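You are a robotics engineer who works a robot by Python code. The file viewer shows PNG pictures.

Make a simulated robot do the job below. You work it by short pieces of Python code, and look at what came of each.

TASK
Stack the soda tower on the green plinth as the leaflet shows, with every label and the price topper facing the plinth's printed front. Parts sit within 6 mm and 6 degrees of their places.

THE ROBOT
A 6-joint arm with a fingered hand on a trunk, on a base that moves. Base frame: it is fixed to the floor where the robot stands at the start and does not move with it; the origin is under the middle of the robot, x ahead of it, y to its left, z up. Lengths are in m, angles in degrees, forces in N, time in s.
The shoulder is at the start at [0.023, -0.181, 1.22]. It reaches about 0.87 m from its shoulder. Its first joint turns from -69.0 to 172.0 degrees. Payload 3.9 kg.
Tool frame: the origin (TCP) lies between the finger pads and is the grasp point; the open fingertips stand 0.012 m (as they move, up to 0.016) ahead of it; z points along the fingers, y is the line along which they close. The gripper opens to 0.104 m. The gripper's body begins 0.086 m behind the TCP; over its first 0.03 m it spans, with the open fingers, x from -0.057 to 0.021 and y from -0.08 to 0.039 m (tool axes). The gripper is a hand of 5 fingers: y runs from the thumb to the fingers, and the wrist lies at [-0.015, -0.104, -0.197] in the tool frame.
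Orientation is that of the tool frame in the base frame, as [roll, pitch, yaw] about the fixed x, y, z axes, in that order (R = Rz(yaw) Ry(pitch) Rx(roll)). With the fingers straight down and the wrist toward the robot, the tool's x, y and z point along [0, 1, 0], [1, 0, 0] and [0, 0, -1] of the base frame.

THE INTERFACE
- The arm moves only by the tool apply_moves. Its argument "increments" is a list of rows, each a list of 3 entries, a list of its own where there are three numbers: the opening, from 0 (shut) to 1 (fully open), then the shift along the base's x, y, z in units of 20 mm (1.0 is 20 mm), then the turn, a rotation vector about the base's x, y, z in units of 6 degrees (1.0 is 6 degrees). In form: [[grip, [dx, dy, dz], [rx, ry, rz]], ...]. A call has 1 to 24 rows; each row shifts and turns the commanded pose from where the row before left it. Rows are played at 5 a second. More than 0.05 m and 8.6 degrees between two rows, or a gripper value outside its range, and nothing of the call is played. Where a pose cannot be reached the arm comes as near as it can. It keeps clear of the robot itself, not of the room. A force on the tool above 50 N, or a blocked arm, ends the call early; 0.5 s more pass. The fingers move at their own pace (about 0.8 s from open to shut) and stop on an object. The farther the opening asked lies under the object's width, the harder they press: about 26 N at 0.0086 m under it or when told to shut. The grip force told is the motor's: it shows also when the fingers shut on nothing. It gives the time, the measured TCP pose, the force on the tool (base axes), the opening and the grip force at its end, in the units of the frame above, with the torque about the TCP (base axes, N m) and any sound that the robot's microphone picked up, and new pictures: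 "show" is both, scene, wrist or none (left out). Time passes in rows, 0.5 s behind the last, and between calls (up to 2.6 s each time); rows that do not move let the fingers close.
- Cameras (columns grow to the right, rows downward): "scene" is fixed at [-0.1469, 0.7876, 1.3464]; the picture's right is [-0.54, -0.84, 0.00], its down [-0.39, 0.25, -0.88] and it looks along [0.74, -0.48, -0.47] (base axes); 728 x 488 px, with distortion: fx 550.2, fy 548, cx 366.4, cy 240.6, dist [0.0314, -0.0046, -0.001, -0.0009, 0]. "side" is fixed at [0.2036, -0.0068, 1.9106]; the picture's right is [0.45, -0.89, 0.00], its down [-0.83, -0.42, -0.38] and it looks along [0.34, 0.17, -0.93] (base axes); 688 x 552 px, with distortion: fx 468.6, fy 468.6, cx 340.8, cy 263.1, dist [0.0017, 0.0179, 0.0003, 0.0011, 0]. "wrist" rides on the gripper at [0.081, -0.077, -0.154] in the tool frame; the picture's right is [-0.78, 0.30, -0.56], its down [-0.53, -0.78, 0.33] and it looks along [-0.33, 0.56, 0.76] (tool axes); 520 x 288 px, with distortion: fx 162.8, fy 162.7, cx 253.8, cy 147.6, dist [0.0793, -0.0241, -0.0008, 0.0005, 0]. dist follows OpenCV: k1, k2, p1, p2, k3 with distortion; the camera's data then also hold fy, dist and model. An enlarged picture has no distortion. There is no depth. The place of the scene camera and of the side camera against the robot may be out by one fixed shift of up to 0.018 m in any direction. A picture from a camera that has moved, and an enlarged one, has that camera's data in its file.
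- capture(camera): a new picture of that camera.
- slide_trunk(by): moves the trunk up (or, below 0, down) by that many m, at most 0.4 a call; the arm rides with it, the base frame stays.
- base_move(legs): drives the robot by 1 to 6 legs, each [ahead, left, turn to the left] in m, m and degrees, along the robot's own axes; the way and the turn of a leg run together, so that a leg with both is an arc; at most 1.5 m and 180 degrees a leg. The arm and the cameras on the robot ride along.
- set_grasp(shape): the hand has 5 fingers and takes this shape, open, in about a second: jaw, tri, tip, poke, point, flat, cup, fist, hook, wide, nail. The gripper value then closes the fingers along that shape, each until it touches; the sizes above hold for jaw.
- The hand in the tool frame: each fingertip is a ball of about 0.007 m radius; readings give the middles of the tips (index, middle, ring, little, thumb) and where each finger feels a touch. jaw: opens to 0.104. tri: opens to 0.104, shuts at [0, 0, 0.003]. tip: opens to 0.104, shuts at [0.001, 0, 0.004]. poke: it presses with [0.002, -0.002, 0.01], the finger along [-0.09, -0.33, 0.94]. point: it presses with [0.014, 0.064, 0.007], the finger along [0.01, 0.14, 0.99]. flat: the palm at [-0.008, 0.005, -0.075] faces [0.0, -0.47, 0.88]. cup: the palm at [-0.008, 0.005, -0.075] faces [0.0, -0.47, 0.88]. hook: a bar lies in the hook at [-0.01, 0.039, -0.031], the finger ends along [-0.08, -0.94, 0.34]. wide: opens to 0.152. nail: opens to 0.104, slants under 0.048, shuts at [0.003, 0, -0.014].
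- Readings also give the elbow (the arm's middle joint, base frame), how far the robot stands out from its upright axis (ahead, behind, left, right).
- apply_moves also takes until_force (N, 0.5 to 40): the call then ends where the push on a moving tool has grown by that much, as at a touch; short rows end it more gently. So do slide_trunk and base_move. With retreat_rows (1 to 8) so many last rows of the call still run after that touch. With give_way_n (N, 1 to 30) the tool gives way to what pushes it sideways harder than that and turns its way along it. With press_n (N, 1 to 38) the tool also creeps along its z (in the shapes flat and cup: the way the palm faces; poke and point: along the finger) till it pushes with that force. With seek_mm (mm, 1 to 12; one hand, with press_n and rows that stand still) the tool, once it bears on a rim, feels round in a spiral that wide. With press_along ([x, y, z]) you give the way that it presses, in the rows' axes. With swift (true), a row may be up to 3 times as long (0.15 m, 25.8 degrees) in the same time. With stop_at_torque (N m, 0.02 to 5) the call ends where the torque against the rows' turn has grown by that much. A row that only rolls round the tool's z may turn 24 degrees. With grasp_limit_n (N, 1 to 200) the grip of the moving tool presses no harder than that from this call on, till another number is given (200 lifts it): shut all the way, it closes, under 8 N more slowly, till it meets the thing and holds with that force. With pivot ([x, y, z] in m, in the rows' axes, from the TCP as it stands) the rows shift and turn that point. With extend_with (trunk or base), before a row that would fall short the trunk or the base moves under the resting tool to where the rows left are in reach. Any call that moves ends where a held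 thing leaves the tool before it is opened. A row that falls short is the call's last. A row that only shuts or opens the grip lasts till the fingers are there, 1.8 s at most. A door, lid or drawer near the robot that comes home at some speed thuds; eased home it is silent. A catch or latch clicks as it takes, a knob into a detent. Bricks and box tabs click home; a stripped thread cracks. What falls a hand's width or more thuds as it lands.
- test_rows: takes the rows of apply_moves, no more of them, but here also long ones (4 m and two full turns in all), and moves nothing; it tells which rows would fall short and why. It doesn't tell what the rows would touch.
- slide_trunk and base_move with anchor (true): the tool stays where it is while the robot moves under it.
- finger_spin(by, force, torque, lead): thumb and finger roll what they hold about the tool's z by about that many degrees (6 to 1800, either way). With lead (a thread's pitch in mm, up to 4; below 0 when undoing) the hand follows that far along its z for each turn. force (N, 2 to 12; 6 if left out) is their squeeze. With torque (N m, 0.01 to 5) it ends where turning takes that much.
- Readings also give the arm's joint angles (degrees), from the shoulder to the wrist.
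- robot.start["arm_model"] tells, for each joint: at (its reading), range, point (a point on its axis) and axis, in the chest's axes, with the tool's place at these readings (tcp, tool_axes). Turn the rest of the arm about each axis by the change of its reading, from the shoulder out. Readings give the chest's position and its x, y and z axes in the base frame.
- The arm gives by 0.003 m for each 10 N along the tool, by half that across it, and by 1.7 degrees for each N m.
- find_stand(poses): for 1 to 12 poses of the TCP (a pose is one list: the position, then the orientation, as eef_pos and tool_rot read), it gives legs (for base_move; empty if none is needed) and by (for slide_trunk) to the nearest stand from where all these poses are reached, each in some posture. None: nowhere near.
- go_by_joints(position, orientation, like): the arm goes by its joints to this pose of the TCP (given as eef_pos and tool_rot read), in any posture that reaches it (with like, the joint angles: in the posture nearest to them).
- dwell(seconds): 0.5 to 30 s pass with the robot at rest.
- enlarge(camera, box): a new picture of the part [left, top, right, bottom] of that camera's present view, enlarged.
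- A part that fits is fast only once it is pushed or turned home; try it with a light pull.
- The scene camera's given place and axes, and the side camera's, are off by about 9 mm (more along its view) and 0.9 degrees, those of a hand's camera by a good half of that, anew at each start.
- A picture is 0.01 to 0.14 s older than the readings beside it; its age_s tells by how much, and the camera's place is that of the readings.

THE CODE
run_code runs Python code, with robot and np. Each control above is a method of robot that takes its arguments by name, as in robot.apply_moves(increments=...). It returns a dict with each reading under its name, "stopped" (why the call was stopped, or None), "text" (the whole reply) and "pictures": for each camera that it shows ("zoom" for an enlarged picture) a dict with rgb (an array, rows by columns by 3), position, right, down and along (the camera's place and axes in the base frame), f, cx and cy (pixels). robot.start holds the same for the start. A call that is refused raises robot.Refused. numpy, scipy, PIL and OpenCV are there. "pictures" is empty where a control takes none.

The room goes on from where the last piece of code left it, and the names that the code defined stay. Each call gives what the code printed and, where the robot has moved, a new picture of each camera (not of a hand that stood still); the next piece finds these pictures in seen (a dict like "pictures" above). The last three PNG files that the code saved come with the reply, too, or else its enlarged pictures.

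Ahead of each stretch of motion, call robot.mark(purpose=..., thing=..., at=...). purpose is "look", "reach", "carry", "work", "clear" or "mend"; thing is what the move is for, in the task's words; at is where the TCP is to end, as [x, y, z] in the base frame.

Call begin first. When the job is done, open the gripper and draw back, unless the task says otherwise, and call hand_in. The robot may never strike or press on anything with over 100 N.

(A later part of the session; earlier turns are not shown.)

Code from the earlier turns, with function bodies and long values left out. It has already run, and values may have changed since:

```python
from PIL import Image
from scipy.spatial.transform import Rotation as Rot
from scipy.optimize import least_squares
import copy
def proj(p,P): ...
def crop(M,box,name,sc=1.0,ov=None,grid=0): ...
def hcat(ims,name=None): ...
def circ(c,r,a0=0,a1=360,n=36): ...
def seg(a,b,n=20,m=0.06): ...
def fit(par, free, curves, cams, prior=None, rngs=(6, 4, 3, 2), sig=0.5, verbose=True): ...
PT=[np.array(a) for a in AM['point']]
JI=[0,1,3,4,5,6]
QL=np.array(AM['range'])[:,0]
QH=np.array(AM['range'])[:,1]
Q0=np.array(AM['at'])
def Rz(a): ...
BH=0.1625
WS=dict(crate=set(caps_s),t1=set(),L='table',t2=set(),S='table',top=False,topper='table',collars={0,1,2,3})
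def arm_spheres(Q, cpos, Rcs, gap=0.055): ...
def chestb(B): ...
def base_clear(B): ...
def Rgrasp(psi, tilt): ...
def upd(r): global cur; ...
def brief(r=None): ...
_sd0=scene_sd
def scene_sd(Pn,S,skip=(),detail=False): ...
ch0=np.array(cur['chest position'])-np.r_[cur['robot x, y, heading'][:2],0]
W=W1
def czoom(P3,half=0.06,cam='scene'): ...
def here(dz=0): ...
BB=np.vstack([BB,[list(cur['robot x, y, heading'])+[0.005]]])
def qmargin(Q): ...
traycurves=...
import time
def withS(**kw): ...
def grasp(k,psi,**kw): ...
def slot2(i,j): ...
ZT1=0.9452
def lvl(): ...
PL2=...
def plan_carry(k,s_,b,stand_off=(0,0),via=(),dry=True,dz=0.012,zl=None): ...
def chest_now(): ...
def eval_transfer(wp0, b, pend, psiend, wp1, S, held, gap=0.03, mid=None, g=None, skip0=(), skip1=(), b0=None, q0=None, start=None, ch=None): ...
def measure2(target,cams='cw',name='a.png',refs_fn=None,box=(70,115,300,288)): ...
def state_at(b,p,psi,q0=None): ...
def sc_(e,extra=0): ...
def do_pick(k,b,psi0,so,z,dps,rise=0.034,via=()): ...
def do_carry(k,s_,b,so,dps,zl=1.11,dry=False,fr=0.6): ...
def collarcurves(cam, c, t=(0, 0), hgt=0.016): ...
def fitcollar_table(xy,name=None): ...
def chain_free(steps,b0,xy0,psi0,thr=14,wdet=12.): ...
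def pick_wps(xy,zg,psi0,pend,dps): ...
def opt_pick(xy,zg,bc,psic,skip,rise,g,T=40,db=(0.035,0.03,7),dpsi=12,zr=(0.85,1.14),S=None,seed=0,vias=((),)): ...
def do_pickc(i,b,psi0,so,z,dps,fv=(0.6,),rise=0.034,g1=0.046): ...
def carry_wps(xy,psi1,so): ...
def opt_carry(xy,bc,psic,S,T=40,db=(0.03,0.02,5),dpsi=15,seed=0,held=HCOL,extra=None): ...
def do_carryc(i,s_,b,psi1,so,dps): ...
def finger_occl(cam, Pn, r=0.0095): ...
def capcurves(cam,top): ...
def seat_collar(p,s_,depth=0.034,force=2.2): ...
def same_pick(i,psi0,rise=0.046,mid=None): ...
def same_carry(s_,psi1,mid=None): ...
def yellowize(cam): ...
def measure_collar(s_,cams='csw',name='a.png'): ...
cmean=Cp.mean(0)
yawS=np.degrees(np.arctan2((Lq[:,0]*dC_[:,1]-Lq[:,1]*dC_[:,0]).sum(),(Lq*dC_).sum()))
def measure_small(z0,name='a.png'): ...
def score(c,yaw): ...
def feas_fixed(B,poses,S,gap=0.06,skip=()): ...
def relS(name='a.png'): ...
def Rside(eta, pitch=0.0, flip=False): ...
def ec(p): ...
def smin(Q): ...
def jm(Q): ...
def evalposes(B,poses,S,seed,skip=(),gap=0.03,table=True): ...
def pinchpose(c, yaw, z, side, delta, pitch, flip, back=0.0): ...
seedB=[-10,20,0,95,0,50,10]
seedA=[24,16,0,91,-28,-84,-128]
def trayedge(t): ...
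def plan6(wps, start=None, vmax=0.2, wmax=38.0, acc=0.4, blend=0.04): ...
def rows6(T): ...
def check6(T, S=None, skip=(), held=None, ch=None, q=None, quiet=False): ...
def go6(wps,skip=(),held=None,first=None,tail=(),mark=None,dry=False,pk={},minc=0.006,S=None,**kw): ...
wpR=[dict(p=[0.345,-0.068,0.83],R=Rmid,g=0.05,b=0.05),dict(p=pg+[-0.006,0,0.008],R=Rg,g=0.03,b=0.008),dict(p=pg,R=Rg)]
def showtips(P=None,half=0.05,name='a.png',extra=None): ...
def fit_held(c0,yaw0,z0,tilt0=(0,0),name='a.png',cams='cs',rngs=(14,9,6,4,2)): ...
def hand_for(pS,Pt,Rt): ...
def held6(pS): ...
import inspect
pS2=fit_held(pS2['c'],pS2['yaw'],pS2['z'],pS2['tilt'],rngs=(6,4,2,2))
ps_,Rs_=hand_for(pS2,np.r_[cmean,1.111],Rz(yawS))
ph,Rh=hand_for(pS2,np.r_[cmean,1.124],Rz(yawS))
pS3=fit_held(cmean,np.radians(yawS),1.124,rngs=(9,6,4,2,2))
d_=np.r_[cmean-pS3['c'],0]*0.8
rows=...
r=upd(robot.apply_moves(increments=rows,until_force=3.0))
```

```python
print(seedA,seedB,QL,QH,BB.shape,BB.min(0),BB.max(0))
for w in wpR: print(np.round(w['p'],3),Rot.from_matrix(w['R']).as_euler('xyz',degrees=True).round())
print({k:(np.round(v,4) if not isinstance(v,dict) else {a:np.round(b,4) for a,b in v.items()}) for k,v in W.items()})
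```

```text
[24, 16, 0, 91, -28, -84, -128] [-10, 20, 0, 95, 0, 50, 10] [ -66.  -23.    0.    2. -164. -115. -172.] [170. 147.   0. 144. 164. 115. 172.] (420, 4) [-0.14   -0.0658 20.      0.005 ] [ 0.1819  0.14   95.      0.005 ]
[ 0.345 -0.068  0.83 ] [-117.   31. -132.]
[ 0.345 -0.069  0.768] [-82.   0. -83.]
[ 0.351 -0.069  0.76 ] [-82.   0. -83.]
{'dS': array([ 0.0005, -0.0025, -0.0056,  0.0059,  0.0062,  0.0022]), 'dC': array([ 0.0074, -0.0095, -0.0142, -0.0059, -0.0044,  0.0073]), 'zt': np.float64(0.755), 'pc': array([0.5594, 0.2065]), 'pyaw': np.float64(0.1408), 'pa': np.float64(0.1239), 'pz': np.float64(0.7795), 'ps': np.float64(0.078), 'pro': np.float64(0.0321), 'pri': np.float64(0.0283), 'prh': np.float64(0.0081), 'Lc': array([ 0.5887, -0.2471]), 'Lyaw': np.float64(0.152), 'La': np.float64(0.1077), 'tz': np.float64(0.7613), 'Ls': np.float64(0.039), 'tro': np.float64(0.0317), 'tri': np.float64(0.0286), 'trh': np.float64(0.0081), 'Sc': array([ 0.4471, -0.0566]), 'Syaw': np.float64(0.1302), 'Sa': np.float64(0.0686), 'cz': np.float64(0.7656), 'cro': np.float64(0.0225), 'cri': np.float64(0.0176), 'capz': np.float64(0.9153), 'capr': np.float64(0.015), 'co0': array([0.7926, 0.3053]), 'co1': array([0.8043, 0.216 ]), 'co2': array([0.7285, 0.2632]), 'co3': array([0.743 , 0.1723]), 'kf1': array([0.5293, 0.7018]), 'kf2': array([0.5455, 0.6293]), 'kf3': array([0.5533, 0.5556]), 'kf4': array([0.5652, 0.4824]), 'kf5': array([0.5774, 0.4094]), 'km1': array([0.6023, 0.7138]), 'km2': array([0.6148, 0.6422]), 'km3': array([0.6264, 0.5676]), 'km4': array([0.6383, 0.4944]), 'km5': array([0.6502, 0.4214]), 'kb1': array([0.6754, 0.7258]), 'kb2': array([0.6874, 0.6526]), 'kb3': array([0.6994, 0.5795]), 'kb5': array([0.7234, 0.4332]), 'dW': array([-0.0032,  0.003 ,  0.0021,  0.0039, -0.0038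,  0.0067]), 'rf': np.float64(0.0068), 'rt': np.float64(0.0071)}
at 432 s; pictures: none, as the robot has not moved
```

```python
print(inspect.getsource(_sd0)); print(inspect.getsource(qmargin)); print(Q0,PT[1],ch0,BH,ZT1,lvl())
ST=withS(S='tower',crate=set())
cS=np.array([0.5603,0.2069]); ZS=1.1112; ZG3=ZS+BH-0.0045
BG=np.array([[x,y,h,0.005] for x in np.arange(-0.25,0.26,0.04) for y in np.arange(-0.3,0.15,0.04) for h in np.arange(0,121,10)]); BG=BG[base_clear(BG)>0.025]; print(len(BG))
t0=time.time(); RES={}
for tl in (-20,-10,0,10,20):
    for psi in range(-180,180,15):
        R_=Rgrasp(psi,tl)[0]; c,Rcs=chestb(BG); sh=c+Rcs@PT[1]; wr=np.r_[cS,ZG3]+R_@[-0.015,-0.104,-0.197]; m=np.linalg.norm(wr-sh,axis=1)<0.66
        if not m.any(): continue
        sc,Qs=evalposes(BG[m],[(np.r_[cS,ZG3],R_),(np.r_[cS,ZG3+0.035],R_)],ST,Q0,gap=0.046)
        if sc.max()>0:
            i=sc.argmax(); RES[tl,psi]=(BG[m],sc,Qs); print(tl,psi,'n',(sc>0).sum(),(sc>8).sum(),'best',sc[i].round(1),BG[m][i,:3].round(2),Qs[-1][i][JI].round(),smin(Qs[-1][i:i+1]).round(3))
print(time.time()-t0)
```

```text
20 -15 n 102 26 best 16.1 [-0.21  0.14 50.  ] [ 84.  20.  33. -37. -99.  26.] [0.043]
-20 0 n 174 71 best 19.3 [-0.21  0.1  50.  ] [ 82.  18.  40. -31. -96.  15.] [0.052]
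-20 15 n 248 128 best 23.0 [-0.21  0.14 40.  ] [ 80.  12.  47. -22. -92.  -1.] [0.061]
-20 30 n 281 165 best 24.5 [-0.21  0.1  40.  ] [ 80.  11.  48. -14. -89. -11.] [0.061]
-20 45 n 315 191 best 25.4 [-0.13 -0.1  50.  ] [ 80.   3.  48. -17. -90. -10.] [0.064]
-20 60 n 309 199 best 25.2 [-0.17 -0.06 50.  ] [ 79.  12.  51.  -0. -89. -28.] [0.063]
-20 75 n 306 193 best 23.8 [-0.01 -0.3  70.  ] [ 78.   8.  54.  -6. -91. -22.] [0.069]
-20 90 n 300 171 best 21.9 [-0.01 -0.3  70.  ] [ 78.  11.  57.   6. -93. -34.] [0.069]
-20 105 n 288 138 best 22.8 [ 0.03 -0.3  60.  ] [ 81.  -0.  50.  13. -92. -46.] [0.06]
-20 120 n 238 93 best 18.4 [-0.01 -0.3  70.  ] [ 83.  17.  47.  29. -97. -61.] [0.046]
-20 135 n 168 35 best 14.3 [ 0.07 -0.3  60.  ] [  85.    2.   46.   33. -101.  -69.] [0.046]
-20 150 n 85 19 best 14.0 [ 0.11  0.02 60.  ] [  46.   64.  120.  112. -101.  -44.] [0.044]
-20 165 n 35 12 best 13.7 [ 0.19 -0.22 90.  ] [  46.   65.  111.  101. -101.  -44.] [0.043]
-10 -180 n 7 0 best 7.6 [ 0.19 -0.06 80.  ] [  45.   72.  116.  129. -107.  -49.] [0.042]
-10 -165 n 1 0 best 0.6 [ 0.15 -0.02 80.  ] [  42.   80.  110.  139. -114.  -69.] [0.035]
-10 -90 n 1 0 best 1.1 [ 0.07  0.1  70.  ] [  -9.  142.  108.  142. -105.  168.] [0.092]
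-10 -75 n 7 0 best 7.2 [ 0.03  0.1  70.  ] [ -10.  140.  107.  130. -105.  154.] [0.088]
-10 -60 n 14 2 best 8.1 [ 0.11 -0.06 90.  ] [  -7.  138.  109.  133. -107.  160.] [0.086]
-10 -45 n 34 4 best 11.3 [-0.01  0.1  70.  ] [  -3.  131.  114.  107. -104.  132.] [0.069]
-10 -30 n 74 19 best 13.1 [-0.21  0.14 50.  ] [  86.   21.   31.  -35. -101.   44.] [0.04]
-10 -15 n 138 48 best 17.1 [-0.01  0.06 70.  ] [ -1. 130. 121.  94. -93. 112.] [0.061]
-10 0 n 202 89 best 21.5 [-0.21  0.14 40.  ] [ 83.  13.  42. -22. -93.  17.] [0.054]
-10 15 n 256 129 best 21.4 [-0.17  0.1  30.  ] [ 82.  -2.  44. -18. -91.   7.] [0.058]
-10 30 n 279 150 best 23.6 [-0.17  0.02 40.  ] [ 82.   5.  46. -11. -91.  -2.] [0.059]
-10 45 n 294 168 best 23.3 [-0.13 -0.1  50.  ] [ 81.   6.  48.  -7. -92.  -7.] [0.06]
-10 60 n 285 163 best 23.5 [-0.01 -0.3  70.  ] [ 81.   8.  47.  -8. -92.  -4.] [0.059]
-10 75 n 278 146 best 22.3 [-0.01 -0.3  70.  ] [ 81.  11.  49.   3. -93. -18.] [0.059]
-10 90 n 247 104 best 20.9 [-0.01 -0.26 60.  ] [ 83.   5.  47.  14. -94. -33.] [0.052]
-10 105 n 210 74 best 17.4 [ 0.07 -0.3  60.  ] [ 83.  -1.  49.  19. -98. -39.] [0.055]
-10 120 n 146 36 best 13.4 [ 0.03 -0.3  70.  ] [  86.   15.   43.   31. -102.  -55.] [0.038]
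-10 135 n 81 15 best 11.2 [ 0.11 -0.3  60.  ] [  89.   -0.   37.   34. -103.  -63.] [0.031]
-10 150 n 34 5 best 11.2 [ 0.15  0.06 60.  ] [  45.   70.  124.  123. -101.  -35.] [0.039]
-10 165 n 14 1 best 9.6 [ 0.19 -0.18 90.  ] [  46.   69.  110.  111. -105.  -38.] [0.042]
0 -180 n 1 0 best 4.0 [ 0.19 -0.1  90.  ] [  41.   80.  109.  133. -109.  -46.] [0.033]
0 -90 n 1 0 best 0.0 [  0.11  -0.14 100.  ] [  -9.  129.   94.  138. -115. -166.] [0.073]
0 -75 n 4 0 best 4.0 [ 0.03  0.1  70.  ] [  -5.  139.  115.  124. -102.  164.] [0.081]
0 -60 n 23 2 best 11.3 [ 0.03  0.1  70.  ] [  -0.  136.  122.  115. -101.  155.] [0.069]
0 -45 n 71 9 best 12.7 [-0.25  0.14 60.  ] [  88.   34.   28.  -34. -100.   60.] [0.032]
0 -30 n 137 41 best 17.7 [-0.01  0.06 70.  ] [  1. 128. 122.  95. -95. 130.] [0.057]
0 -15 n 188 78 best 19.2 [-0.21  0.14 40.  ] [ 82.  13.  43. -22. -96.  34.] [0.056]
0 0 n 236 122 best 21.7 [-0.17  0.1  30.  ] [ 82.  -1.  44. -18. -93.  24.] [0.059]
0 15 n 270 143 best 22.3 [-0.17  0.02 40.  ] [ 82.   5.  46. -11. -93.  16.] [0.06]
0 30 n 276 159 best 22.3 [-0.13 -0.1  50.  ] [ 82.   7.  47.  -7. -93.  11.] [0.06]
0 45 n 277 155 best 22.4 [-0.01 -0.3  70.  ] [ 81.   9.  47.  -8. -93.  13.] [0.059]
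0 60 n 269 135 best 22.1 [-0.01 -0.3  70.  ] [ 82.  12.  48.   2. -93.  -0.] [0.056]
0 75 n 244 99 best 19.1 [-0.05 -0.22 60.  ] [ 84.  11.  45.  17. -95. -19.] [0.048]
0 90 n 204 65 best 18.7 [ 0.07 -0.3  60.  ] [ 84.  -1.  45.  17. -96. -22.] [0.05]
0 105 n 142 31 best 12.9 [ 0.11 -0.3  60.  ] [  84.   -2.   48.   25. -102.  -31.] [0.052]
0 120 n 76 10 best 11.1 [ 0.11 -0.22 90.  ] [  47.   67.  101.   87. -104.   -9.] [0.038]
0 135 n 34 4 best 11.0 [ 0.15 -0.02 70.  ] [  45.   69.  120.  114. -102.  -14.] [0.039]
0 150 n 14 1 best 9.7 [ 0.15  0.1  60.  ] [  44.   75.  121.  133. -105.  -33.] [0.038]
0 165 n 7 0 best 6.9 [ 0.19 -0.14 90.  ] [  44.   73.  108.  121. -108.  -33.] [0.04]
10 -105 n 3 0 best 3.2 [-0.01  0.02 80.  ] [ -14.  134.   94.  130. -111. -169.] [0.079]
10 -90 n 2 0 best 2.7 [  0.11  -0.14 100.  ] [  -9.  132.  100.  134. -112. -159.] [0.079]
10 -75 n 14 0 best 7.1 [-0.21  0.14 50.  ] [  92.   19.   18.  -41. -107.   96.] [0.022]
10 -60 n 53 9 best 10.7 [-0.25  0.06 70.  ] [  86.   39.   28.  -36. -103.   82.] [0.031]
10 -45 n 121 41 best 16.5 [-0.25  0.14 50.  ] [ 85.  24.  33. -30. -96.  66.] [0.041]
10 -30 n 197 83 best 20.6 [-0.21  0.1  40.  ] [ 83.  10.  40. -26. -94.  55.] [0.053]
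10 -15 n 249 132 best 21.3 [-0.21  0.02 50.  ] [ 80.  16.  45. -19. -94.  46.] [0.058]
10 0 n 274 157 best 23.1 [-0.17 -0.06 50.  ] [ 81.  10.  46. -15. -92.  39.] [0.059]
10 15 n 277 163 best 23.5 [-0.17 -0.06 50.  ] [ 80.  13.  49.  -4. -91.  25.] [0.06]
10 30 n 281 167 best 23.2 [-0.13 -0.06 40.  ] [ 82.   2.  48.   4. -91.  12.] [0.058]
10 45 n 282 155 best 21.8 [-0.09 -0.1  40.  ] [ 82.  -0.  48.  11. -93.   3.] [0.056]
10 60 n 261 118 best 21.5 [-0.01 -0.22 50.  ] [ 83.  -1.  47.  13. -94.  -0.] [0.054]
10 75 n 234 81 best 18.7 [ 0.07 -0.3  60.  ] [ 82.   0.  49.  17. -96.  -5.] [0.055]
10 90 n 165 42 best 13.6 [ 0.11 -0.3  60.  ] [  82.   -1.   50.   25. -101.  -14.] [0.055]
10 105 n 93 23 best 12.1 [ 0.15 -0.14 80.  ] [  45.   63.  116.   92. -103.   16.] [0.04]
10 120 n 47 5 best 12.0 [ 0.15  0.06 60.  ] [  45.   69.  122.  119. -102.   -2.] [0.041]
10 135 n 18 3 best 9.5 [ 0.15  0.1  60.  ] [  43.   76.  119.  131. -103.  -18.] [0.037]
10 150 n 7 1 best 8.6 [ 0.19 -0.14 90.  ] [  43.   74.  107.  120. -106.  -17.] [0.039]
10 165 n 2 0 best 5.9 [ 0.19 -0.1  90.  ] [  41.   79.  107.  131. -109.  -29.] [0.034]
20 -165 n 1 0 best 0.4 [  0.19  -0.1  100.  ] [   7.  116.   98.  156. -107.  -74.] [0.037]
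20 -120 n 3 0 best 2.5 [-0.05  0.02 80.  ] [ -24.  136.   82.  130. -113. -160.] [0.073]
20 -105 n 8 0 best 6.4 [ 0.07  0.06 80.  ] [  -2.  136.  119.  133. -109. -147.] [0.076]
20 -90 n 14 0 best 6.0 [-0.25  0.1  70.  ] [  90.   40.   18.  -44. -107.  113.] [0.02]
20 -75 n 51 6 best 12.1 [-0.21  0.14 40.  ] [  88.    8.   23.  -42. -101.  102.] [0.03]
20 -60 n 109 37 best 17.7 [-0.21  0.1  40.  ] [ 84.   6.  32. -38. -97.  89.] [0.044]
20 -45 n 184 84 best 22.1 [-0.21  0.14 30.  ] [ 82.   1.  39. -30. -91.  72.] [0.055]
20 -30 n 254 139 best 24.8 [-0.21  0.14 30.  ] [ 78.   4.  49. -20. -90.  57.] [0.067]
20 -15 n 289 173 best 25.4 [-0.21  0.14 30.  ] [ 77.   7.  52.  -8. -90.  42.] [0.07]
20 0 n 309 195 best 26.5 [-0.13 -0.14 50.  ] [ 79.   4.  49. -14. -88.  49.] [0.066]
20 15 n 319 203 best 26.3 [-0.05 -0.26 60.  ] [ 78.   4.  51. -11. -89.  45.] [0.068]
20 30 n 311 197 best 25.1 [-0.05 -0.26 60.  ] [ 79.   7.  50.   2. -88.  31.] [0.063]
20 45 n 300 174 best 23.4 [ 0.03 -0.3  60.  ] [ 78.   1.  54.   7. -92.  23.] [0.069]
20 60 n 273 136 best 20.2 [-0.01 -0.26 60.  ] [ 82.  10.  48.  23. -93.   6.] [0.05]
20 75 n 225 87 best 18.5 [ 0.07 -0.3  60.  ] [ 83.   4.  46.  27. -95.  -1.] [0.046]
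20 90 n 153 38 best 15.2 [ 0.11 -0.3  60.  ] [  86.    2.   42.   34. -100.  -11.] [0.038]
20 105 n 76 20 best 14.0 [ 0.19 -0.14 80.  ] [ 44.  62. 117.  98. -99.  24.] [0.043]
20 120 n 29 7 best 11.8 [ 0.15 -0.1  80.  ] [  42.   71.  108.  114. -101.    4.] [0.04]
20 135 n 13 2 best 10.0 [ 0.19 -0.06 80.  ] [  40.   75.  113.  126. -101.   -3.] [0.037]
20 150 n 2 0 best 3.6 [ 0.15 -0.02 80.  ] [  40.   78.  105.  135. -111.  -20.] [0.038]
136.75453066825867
at 432 s; pictures: none, as the robot has not moved
```

```python
SP=withS(S='tower'); WSb=copy.deepcopy(WS)
BP=np.array([[x,y,h,0.005] for x in np.arange(-0.12,0.26,0.02) for y in np.arange(0.04,0.19,0.02) for h in np.arange(40,131,10)]); BP=BP[base_clear(BP)>0.025]; print(len(BP),BP.max(0))
tg=np.r_[W['kf1'],W['capz']-0.0045]; RP={}
for tl in (-15,0,15):
    for psi in range(-30,136,15):
        R_=Rgrasp(psi,tl)[0]; c,Rcs=chestb(BP); sh=c+Rcs@PT[1]; wr=tg+R_@[-0.015,-0.104,-0.197]; m=np.linalg.norm(wr-sh,axis=1)<0.66
        if not m.any(): continue
        sc,Qs=evalposes(BP[m],[(tg,R_),(tg+[0,0,0.06],R_)],SP,Q0,gap=0.046,skip=('f1',))
        if sc.max()>0:
            i=sc.argmax(); RP[tl,psi]=(BP[m],sc,Qs); g_=BP[m][sc>10]; print(tl,psi,'n',(sc>0).sum(),(sc>10).sum(),'best',sc[i].round(1),BP[m][i,:3].round(2),Qs[0][i][JI].round(),smin(Qs[0][i:i+1]).round(3),'xmin',g_[g_[:,0].argmin(),:3].round(2) if len(g_) else None)
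```

```text
745 [  0.2     0.16  130.      0.005]
-15 -30 n 3 0 best 3.4 [  0.08   0.14 130.  ] [  10.   57.   45.   34. -107.  117.] [0.023] xmin None
-15 -15 n 31 0 best 8.5 [  0.06   0.12 130.  ] [ 10.  56.  44.  27. -99. 104.] [0.024] xmin None
-15 0 n 69 18 best 13.9 [  0.12   0.14 100.  ] [ 48.  16.  30. -27. -90.  84.] [0.036] xmin [  0.02   0.12 120.  ]
-15 15 n 124 82 best 20.8 [  0.08   0.14 100.  ] [ 40.  21.  42. -24. -85.  69.] [0.055] xmin [ -0.02   0.12 120.  ]
-15 30 n 175 144 best 26.7 [ 0.14  0.14 90.  ] [ 41.   5.  46. -35. -78.  57.] [0.067] xmin [ -0.04   0.1  120.  ]
-15 45 n 205 164 best 31.5 [  0.08   0.12 100.  ] [ 30.  23.  58. -16. -72.  44.] [0.079] xmin [ -0.06   0.08 120.  ]
-15 60 n 208 153 best 35.6 [ 0.1   0.14 90.  ] [ 31.  13.  63. -18. -66.  24.] [0.09] xmin [ -0.08   0.1  110.  ]
-15 75 n 183 131 best 33.8 [ 0.06  0.12 90.  ] [ 34.  19.  58.  -3. -57.   5.] [0.084] xmin [ -0.08   0.1  110.  ]
-15 90 n 157 111 best 32.2 [ 0.08  0.14 80.  ] [ 37.   9.  58.   4. -56. -19.] [0.089] xmin [ -0.08   0.1  110.  ]
-15 105 n 126 73 best 27.7 [ 0.08  0.14 80.  ] [ 38.  13.  59.  19. -58. -39.] [0.082] xmin [ -0.06   0.1  110.  ]
-15 120 n 97 41 best 22.9 [ 0.12  0.14 70.  ] [ 47.   1.  46.  23. -60. -61.] [0.057] xmin [ -0.02   0.1  110.  ]
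-15 135 n 76 23 best 16.8 [ 0.08  0.14 80.  ] [ 47.  18.  43.  43. -67. -79.] [0.042] xmin [  0.     0.12 110.  ]
0 -30 n 55 1 best 10.2 [  0.1    0.14 100.  ] [ 51.  18.  24. -22. -92. 116.] [0.026] xmin [  0.1    0.14 100.  ]
0 -15 n 108 47 best 15.9 [  0.04   0.12 110.  ] [ 35.  35.  39.  -8. -88. 102.] [0.042] xmin [ -0.02   0.12 120.  ]
0 0 n 161 120 best 23.0 [ 0.12  0.14 90.  ] [ 43.   7.  42. -32. -83.  89.] [0.06] xmin [ -0.04   0.1  120.  ]
0 15 n 197 156 best 29.0 [ 0.1   0.14 90.  ] [ 37.  10.  52. -27. -77.  73.] [0.076] xmin [ -0.04   0.08 120.  ]
0 30 n 211 149 best 34.2 [ 0.08  0.14 90.  ] [ 33.  15.  58. -18. -70.  57.] [0.085] xmin [ -0.06   0.1  110.  ]
0 45 n 180 131 best 33.9 [ 0.08  0.12 90.  ] [ 34.  16.  57. -10. -63.  41.] [0.085] xmin [ -0.08   0.1  110.  ]
0 60 n 156 111 best 31.6 [ 0.08  0.14 80.  ] [ 38.   9.  55.  -4. -58.  18.] [0.084] xmin [ -0.06   0.1  110.  ]
0 75 n 132 77 best 31.3 [ 0.08  0.14 80.  ] [ 39.  12.  56.  10. -58.  -2.] [0.08] xmin [ -0.06   0.1  110.  ]
0 90 n 101 45 best 24.6 [ 0.08  0.14 80.  ] [ 41.  14.  53.  24. -60. -22.] [0.066] xmin [ -0.02   0.1  110.  ]
0 105 n 77 30 best 18.1 [ 0.1   0.14 80.  ] [ 44.  15.  50.  33. -64. -39.] [0.056] xmin [  0.     0.12 110.  ]
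0 120 n 81 22 best 15.7 [ 0.12  0.14 80.  ] [ 49.  15.  42.  40. -69. -56.] [0.039] xmin [  0.02   0.12 110.  ]
0 135 n 73 31 best 15.8 [ 0.12  0.14 90.  ] [ 44.  28.  46.  53. -77. -67.] [0.039] xmin [  0.08   0.12 110.  ]
15 -30 n 149 76 best 18.5 [ 0.12  0.14 90.  ] [ 46.   5.  35. -36. -87. 125.] [0.05] xmin [ -0.02   0.1  120.  ]
15 -15 n 203 162 best 26.3 [ 0.08  0.14 90.  ] [ 39.  10.  47. -31. -80. 108.] [0.069] xmin [ -0.08   0.1  120.  ]
15 0 n 233 172 best 31.5 [ 0.08  0.14 90.  ] [ 32.  12.  58. -26. -74.  94.] [0.086] xmin [ -0.08   0.08 120.  ]
15 15 n 203 158 best 36.7 [ 0.08  0.14 90.  ] [ 27.  15.  65. -18. -68.  79.] [0.095] xmin [ -0.1   0.1 110. ]
15 30 n 178 138 best 34.5 [ 0.04  0.12 90.  ] [ 31.  22.  58.  -4. -57.  60.] [0.089] xmin [ -0.1   0.1 110. ]
15 45 n 151 94 best 32.7 [ 0.08  0.12 80.  ] [ 39.  10.  52.  -1. -52.  37.] [0.082] xmin [ -0.08   0.1  110.  ]
15 60 n 104 58 best 24.3 [ 0.1   0.14 70.  ] [ 45.   1.  46.   9. -52.  11.] [0.066] xmin [ -0.04   0.1  110.  ]
15 75 n 72 23 best 20.6 [ 0.12  0.14 70.  ] [ 47.   3.  43.  21. -56.  -8.] [0.053] xmin [ -0.02   0.12 110.  ]
15 90 n 58 15 best 13.4 [  0.04   0.1  110.  ] [ 13.  58.  51.  83. -50. -19.] [0.033] xmin [  0.02   0.12 110.  ]
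15 105 n 71 17 best 14.3 [  0.08   0.12 110.  ] [ 10.  59.  57.  90. -55. -31.] [0.038] xmin [  0.06   0.12 110.  ]
15 120 n 44 22 best 16.1 [  0.14   0.12 110.  ] [ 15.  55.  59.  87. -65. -39.] [0.042] xmin [  0.08   0.14 110.  ]
15 135 n 19 7 best 16.4 [  0.16   0.14 110.  ] [ 18.  53.  57.  88. -75. -52.] [0.041] xmin [  0.14   0.14 110.  ]
at 432 s; pictures: none, as the robot has not moved
```

```python
Pt0=np.array([0.446,0.4157,0.785])
zc_=czoom(Pt0,0.055,'scene'); zs_=czoom(Pt0,0.055,'side')
hcat([crop(zc_,[0,0,999,999],None,1.2),crop(zs_,[0,0,999,999],None,1.2)],'a.png')
zl=robot.enlarge(camera='side',box=[410,215,580,320])['pictures']['zoom']
Image.fromarray(zl['rgb']).resize((1376,int(1376*zl['rgb'].shape[0]/zl['rgb'].shape[1])),Image.LANCZOS).save('b.png')
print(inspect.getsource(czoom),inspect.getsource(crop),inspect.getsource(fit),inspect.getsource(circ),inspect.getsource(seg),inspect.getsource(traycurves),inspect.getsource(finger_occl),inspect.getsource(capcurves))
```

```text
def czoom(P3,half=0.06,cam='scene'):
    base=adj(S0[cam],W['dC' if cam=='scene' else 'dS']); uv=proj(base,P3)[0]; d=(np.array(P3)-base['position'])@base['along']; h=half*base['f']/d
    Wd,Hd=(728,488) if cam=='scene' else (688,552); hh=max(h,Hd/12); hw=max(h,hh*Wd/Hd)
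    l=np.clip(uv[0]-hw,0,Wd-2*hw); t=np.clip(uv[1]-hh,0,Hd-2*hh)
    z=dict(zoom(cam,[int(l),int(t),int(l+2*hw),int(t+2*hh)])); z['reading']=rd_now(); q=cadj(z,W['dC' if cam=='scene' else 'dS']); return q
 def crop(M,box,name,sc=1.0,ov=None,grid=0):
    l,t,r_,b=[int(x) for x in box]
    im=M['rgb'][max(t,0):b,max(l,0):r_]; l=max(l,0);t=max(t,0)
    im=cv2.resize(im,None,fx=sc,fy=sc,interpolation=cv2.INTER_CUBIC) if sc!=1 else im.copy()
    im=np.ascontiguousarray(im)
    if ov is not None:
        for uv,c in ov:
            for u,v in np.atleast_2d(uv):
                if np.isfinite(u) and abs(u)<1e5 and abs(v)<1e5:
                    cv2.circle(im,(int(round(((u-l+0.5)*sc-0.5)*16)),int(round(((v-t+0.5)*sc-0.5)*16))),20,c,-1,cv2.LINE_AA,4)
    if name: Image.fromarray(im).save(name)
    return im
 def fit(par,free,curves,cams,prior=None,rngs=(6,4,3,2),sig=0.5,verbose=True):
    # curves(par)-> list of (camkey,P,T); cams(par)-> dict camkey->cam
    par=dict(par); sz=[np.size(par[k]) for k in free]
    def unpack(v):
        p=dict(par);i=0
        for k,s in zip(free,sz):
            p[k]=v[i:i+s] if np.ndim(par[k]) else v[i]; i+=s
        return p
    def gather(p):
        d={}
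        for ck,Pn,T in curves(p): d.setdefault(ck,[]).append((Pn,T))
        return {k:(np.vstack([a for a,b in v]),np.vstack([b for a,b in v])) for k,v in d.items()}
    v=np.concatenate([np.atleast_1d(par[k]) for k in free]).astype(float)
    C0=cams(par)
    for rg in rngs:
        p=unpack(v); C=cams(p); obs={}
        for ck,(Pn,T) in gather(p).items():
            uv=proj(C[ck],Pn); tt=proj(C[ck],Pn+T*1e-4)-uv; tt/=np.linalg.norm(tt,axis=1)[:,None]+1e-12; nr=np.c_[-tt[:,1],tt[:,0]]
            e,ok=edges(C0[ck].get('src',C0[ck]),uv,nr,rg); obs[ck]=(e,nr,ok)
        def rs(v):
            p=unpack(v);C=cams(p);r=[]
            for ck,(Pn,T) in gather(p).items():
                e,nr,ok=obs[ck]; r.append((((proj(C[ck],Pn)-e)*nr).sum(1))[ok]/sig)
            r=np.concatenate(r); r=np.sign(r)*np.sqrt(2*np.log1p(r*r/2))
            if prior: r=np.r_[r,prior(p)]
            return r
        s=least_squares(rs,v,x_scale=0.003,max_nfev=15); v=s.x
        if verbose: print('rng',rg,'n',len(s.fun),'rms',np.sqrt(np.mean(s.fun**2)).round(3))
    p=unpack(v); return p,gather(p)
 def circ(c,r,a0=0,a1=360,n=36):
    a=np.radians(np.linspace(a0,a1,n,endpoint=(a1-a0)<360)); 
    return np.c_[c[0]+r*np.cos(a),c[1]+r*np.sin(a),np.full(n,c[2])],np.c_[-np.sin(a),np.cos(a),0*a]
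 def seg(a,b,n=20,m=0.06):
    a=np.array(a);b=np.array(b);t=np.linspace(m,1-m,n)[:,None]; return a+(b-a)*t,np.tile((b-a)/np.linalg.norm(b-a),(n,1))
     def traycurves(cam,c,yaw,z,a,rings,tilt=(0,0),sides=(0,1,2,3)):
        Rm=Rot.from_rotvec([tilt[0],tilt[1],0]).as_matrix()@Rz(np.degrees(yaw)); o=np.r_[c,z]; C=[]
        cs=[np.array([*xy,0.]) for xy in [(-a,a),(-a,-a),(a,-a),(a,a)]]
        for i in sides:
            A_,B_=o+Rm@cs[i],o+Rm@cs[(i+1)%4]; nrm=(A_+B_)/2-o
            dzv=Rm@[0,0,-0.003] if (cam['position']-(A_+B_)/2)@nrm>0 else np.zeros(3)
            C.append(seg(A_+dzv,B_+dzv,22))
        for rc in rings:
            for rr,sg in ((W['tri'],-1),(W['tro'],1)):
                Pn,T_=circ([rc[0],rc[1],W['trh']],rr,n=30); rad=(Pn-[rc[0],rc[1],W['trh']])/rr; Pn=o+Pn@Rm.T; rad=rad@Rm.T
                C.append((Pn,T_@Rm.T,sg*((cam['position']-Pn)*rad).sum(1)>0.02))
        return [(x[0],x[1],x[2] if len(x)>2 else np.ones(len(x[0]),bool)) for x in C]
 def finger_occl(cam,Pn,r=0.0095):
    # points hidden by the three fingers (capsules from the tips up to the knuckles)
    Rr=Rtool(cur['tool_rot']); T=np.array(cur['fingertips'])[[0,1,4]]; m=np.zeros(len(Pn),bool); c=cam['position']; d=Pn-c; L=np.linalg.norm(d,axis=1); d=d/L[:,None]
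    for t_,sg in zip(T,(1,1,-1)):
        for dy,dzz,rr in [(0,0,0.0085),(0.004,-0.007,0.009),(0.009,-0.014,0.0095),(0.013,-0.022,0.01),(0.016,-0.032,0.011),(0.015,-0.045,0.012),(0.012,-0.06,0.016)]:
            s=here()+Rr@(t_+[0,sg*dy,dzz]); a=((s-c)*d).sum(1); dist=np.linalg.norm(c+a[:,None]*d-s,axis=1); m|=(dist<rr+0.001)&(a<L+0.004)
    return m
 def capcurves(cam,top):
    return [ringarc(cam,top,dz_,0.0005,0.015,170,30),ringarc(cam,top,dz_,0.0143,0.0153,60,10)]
at 432 s; pictures: a.png, b.png
```

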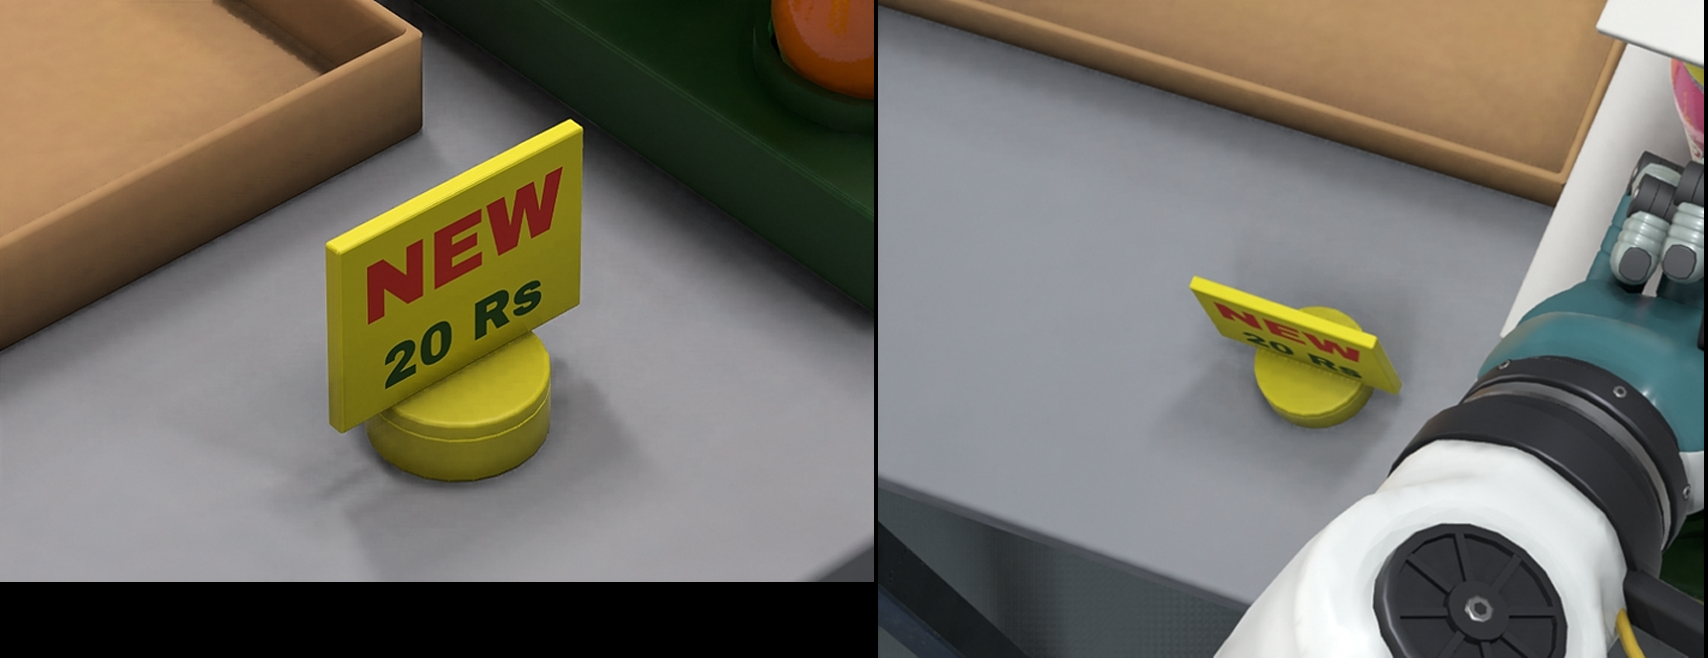

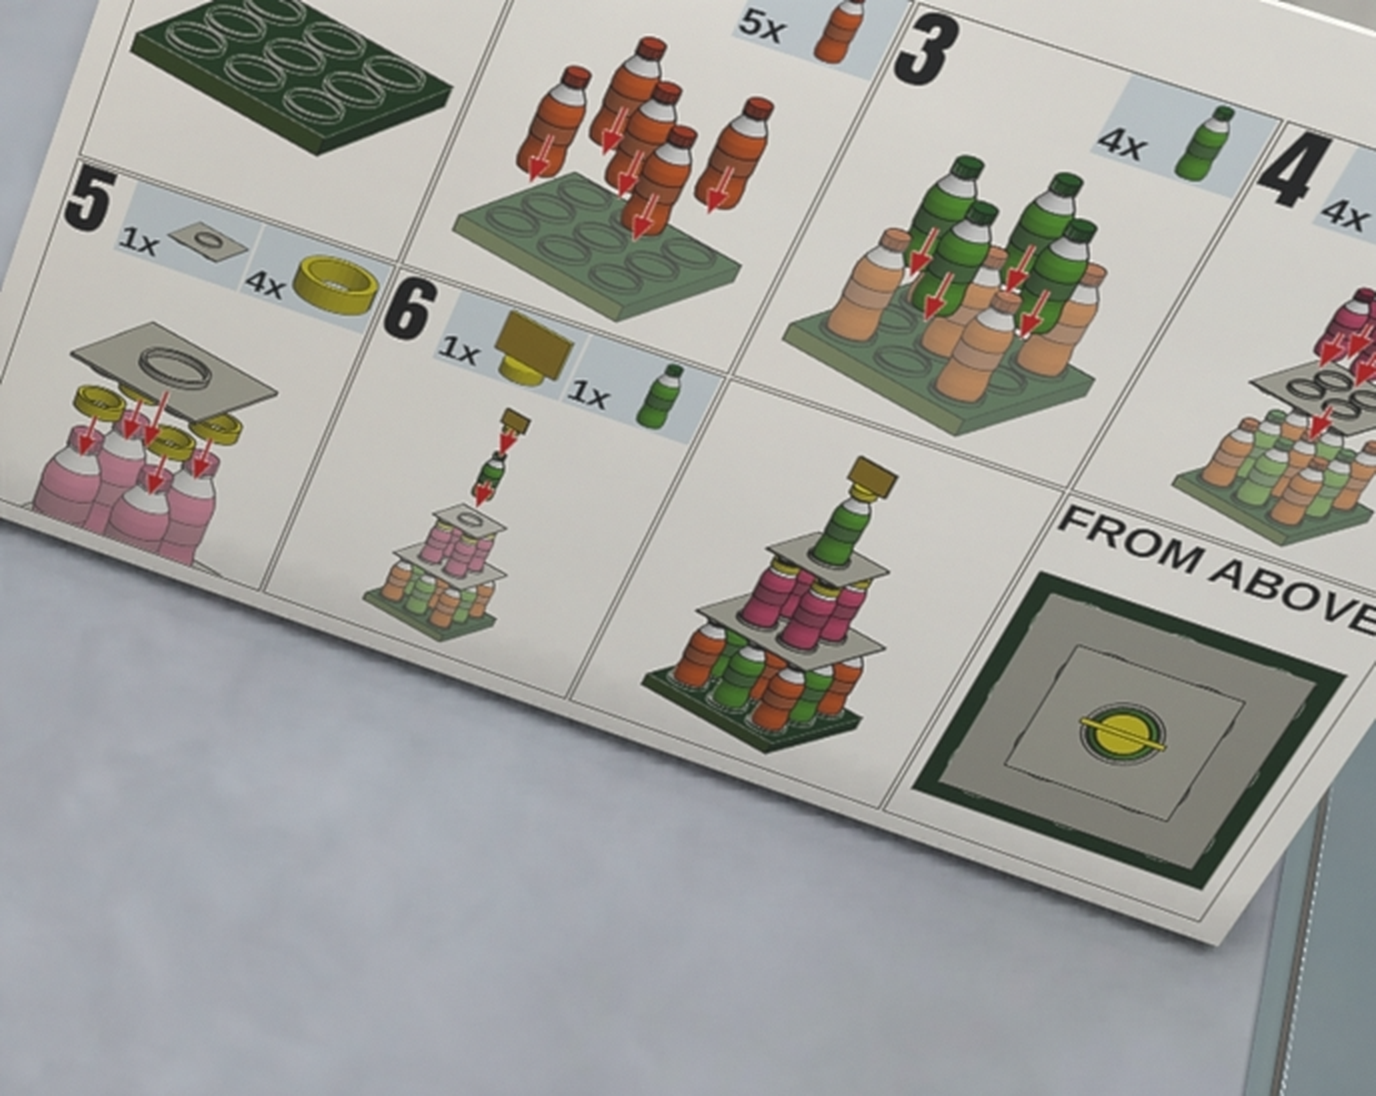

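```python
TM=dict(rb=0.0205,hb=0.015,w=0.035,t=0.002,H=0.065)
def toppercurves(cam,P,yaw,tilt,m):
    # P: centre of the socket's lower rim; local x = card normal (backward), y along the card
    Rm=Rot.from_rotvec([tilt[0],tilt[1],0]).as_matrix()@Rz(np.degrees(yaw)); cl=Rm.T@(cam['position']-P); C=[]
    sx=np.sign(cl[0]); sy=np.sign(cl[1]); t,w,H,hb,rb=m['t'],m['w'],m['H'],m['hb'],m['rb']
    up=cl[2]>H
    C.append(seg([-sx*t,-w,H],[-sx*t,w,H],24) if up else seg([sx*t,-w,H],[sx*t,w,H],24))
    if up and cl[2]-H>0.25*np.hypot(cl[0],cl[1]): C.append(seg([sx*t,-w,H],[sx*t,w,H],24))
    C.append(seg([sx*t,-sy*w,hb],[sx*t,-sy*w,H],16)); C.append(seg([-sx*t,sy*w,hb],[-sx*t,sy*w,H],16))
    C.append(seg([sx*t,sy*(rb+0.002),hb],[sx*t,sy*w,hb],5,0.15)); C.append(seg([sx*t,-sy*(rb+0.005),hb],[sx*t,-sy*w,hb],4,0.15))
    az=np.degrees(np.arctan2(cl[1],cl[0]))
    if cl[2]>0.1: C.append(circ([0,0,0],rb,az-65,az+65,20))
    for s_ in (-1,1):
        a=np.radians(az+s_*90); e=np.array([np.cos(a),np.sin(a),0])*rb
        if e[0]*sx>0 or cl[2]<0.15: C.append(seg(e+[0,0,0.001],e+[0,0,hb-0.003],6))
    return [(P+x[0]@Rm.T,x[1]@Rm.T) for x in C]
Vt=dict(c=zc_,s=zs_)
p=dict(P=np.array([0.446,0.4157,0.7503]),yaw=np.radians(7.9),**TM)
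cv=lambda p:[(k_,*x) for k_,c_ in Vt.items() for x in toppercurves(c_,p['P'],p['yaw'],(0,0),p)]
p,G=fit(p,['P','yaw','rb','hb','w','t','H'],cv,lambda p:Vt,lambda q:np.r_[(q['P'][2]-0.7503)/0.002,(q['t']-0.002)/0.0003],rngs=(10,7,4,3,2),sig=0.7)
print({k:np.round(v,4) for k,v in p.items()},np.degrees(p['yaw']))
hcat([crop(Vt[k_],[0,0,999,999],None,1.2,[(proj(Vt[k_],G[k_][0]),(255,0,0))]) for k_ in G],'a.png'); pTop=p
```

```text
rng 10 n 197 rms 1.785
rng 7 n 186 rms 1.249
rng 4 n 179 rms 1.027
rng 3 n 179 rms 0.966
rng 2 n 170 rms 0.833
{'P': array([0.4461, 0.417 , 0.7495]), 'yaw': np.float64(0.1347), 'rb': np.float64(0.0191), 'hb': np.float64(-0.0013), 'w': np.float64(0.0376), 't': np.float64(0.0), 'H': np.float64(0.0654)} 7.718460775517822
at 432 s; pictures: a.png
```

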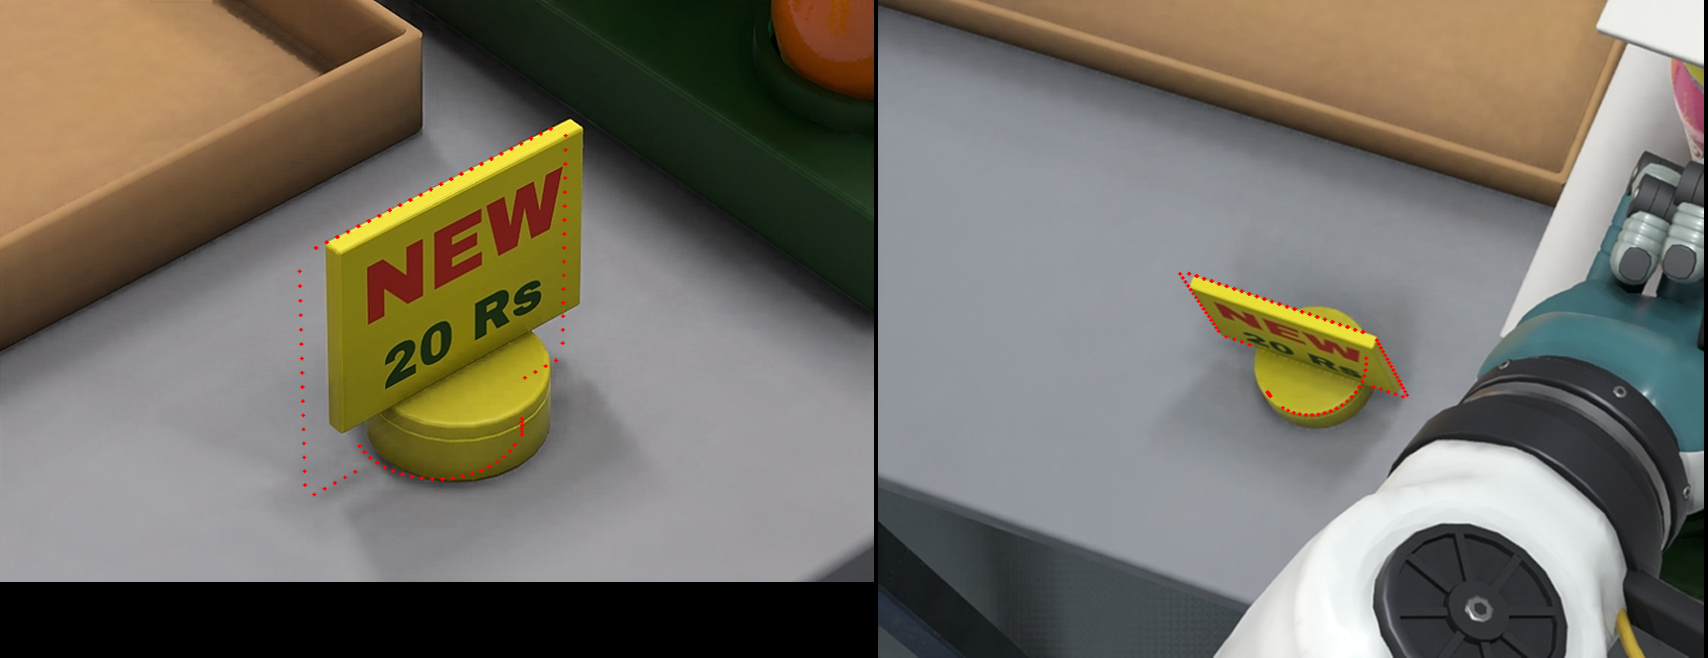

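```python
def tri2(ca,ua,cb,ub):
    return least_squares(lambda X:np.r_[proj(ca,X)[0]-ua,proj(cb,X)[0]-ub],[0.446,0.4157,0.8],x_scale=0.01)
A_=tri2(zc_,np.array([333,245])/1.2,zs_,np.array([1193.5-878,283])/1.2); B_=tri2(zc_,np.array([575,124])/1.2,zs_,np.array([1373-878,342])/1.2)
print(A_.x,A_.fun,B_.x,B_.fun,(A_.x+B_.x)/2,np.linalg.norm(A_.x-B_.x))
Mid=(A_.x+B_.x)/2
p=dict(P=np.r_[Mid[:2],0.7503],yaw=np.radians(7.9),**TM); p['H']=Mid[2]-0.7503
p,G=fit(p,['P','yaw','rb','hb','w','t','H'],cv,lambda p:Vt,lambda q:np.r_[(q['P'][2]-0.7503)/0.001,(q['t']-0.002)/0.0002,(q['hb']-0.015)/0.001],rngs=(5,4,3,2),sig=0.7)
print({k:np.round(v,4) for k,v in p.items()},np.degrees(p['yaw']))
hcat([crop(Vt[k_],[0,0,999,999],None,1.2,[(proj(Vt[k_],G[k_][0]),(255,0,0))]) for k_ in G],'a.png'); pTop=p
```

```text
[0.4396 0.4465 0.8153] [ 0.6932  0.3803 -0.2787 -1.2673] [0.4488 0.3787 0.815 ] [-0.2247 -0.1191  0.0768  0.3892] [0.4442 0.4126 0.8151] 0.06838289773291643
rng 5 n 230 rms 0.629
rng 4 n 230 rms 0.633
rng 3 n 229 rms 0.577
rng 2 n 229 rms 0.499
{'P': array([0.4442, 0.4128, 0.7495]), 'yaw': np.float64(0.1352), 'rb': np.float64(0.0208), 'hb': np.float64(0.0164), 'w': np.float64(0.0346), 't': np.float64(0.0022), 'H': np.float64(0.0656)} 7.747672666202163
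at 432 s; pictures: a.png
```

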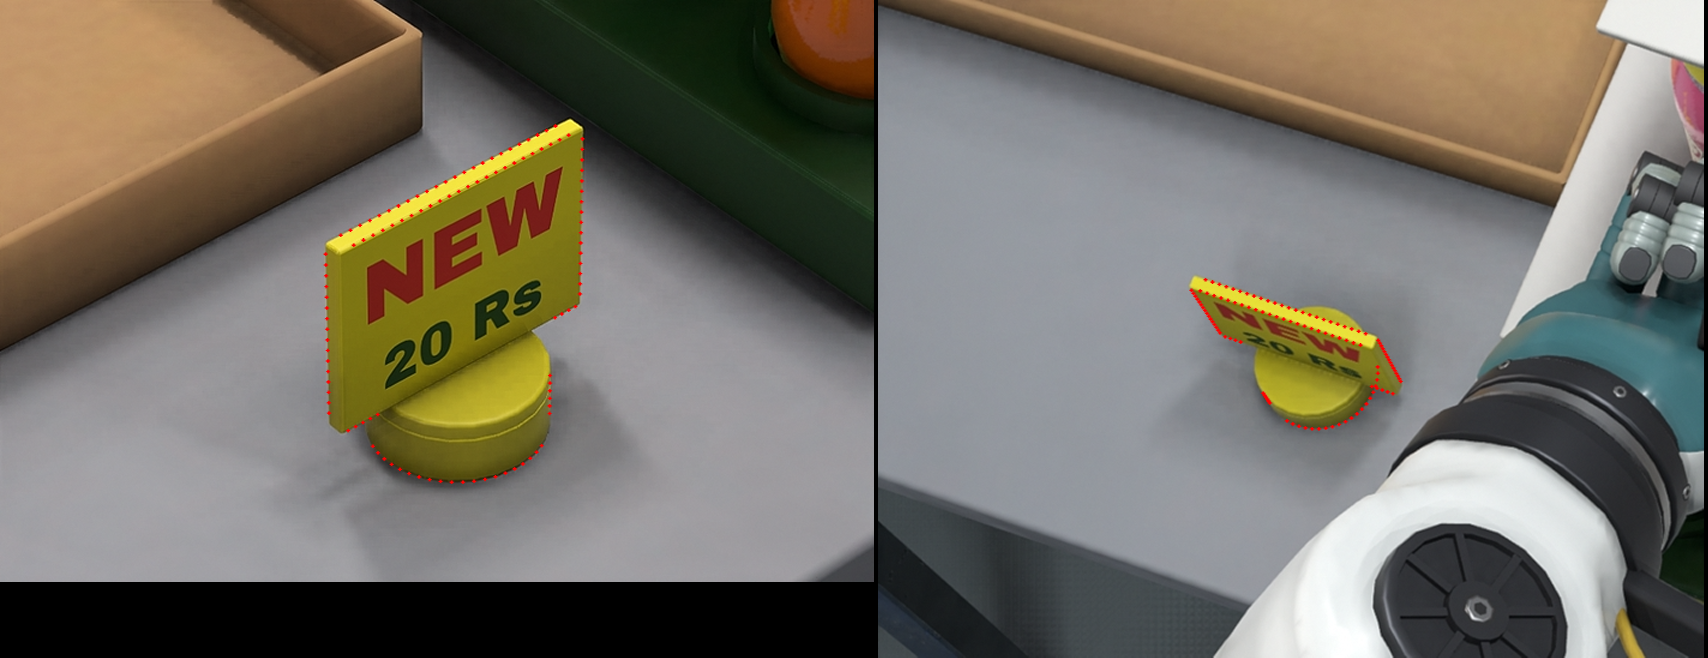

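```python
TM={k:float(pTop[k]) for k in TM}; PT0=pTop['P'].copy(); YT=np.degrees(pTop['yaw'])
BG=np.array([[x,y,h,0.005] for x in np.arange(-0.25,0.10,0.02) for y in np.arange(0.0,0.17,0.02) for h in np.arange(10,81,5)]); BG=BG[base_clear(BG)>0.025]; print(len(BG))
STT=withS(S='tower',crate=set(),top=True)
zpick=PT0[2]+TM['H']-0.016; zpl=ZS+BH-0.012+TM['H']-0.016
t0=time.time(); TT={}
for tl in (-45,-30,-15,0,15,30,45):
    R_=Rgrasp(YT,tl)[0]; R2=Rgrasp(8.07,tl)[0]
    s1,Q1=evalposes(BG,[(np.r_[PT0[:2],zpick],R_)],STT,Q0,gap=0.03,skip=('topper',))
    s2,Q2=evalposes(BG,[(np.r_[cS,zpl],R2),(np.r_[cS,zpl+0.03],R2)],STT,Q0,gap=0.03,skip=('topper',))
    sc=np.minimum(s1,s2); i=sc.argmax(); TT[tl]=(s1,s2)
    Cs,rs=arm_spheres(Q1[0][s1.argmax():s1.argmax()+1],*chestb(BG[s1.argmax():s1.argmax()+1]),0.03); D=scene_sd(Cs[:,17:],STT,('topper',),True); kk=min(D,key=lambda k:(D[k]-rs[17:]).min())
    print(tl,'tool z',R_[:,2].round(2),'pick best',s1.max().round(1),'place best',s2.max().round(1),'both',sc[i].round(1),BG[i,:3].round(2),Q1[0][i][JI].round(),Q2[-1][i][JI].round(),'hand clr',kk,(D[kk]-rs[17:]).min().round(3))
print(time.time()-t0)
```

```text
1890
-45 tool z [ 0.1  -0.7  -0.71] pick best 21.8 place best 22.1 both 9.4 [ 0.01  0.12 70.  ] [ 36.  -6.  21. -56. -88.  70.] [  -2.  136.  128.   90. -104.   80.] hand clr table 0.046
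-30 tool z [ 0.07 -0.5  -0.87] pick best 29.0 place best 20.6 both 12.3 [ 0.01  0.1  70.  ] [ 26.  -6.  44. -51. -84.  67.] [   6.  131.  128.   90. -100.   84.] hand clr table 0.051
-15 tool z [ 0.03 -0.26 -0.97] pick best 36.1 place best 20.3 both 17.8 [-0.01  0.06 70.  ] [ 25.  -3.  50. -44. -74.  71.] [  8. 127. 123.  88. -91.  87.] hand clr table 0.055
0 tool z [ 0.  0. -1.] pick best 32.5 place best 20.8 both 10.5 [-0.25  0.16 65.  ] [ 34.  20.  31. -16. -42.  59.] [  71.   56.   63.   11. -105.   14.] hand clr L 0.055
15 tool z [-0.03  0.26 -0.97] pick best 16.1 place best 22.5 both 14.2 [-0.25  0.16 60.  ] [ 33.  19.  35.  -3. -33.  54.] [  71.   55.   65.   26. -101.   24.] hand clr L 0.031
30 tool z [-0.07  0.5  -0.87] pick best 5.5 place best 26.4 both 5.5 [-0.25  0.12 60.  ] [ 40.  19.  22.  17. -17.  42.] [ 64.  60.  69.  43. -93.  37.] hand clr L 0.01
45 tool z [-0.1   0.7  -0.71] pick best 6.5 place best 30.3 both 6.5 [-0.19  0.1  50.  ] [ 36.   9.  31.  39. -14.  23.] [ 53.  53.  86.  54. -85.  55.] hand clr (-1, 1) -0.004
15.420448303222656
at 432 s; pictures: none, as the robot has not moved
```

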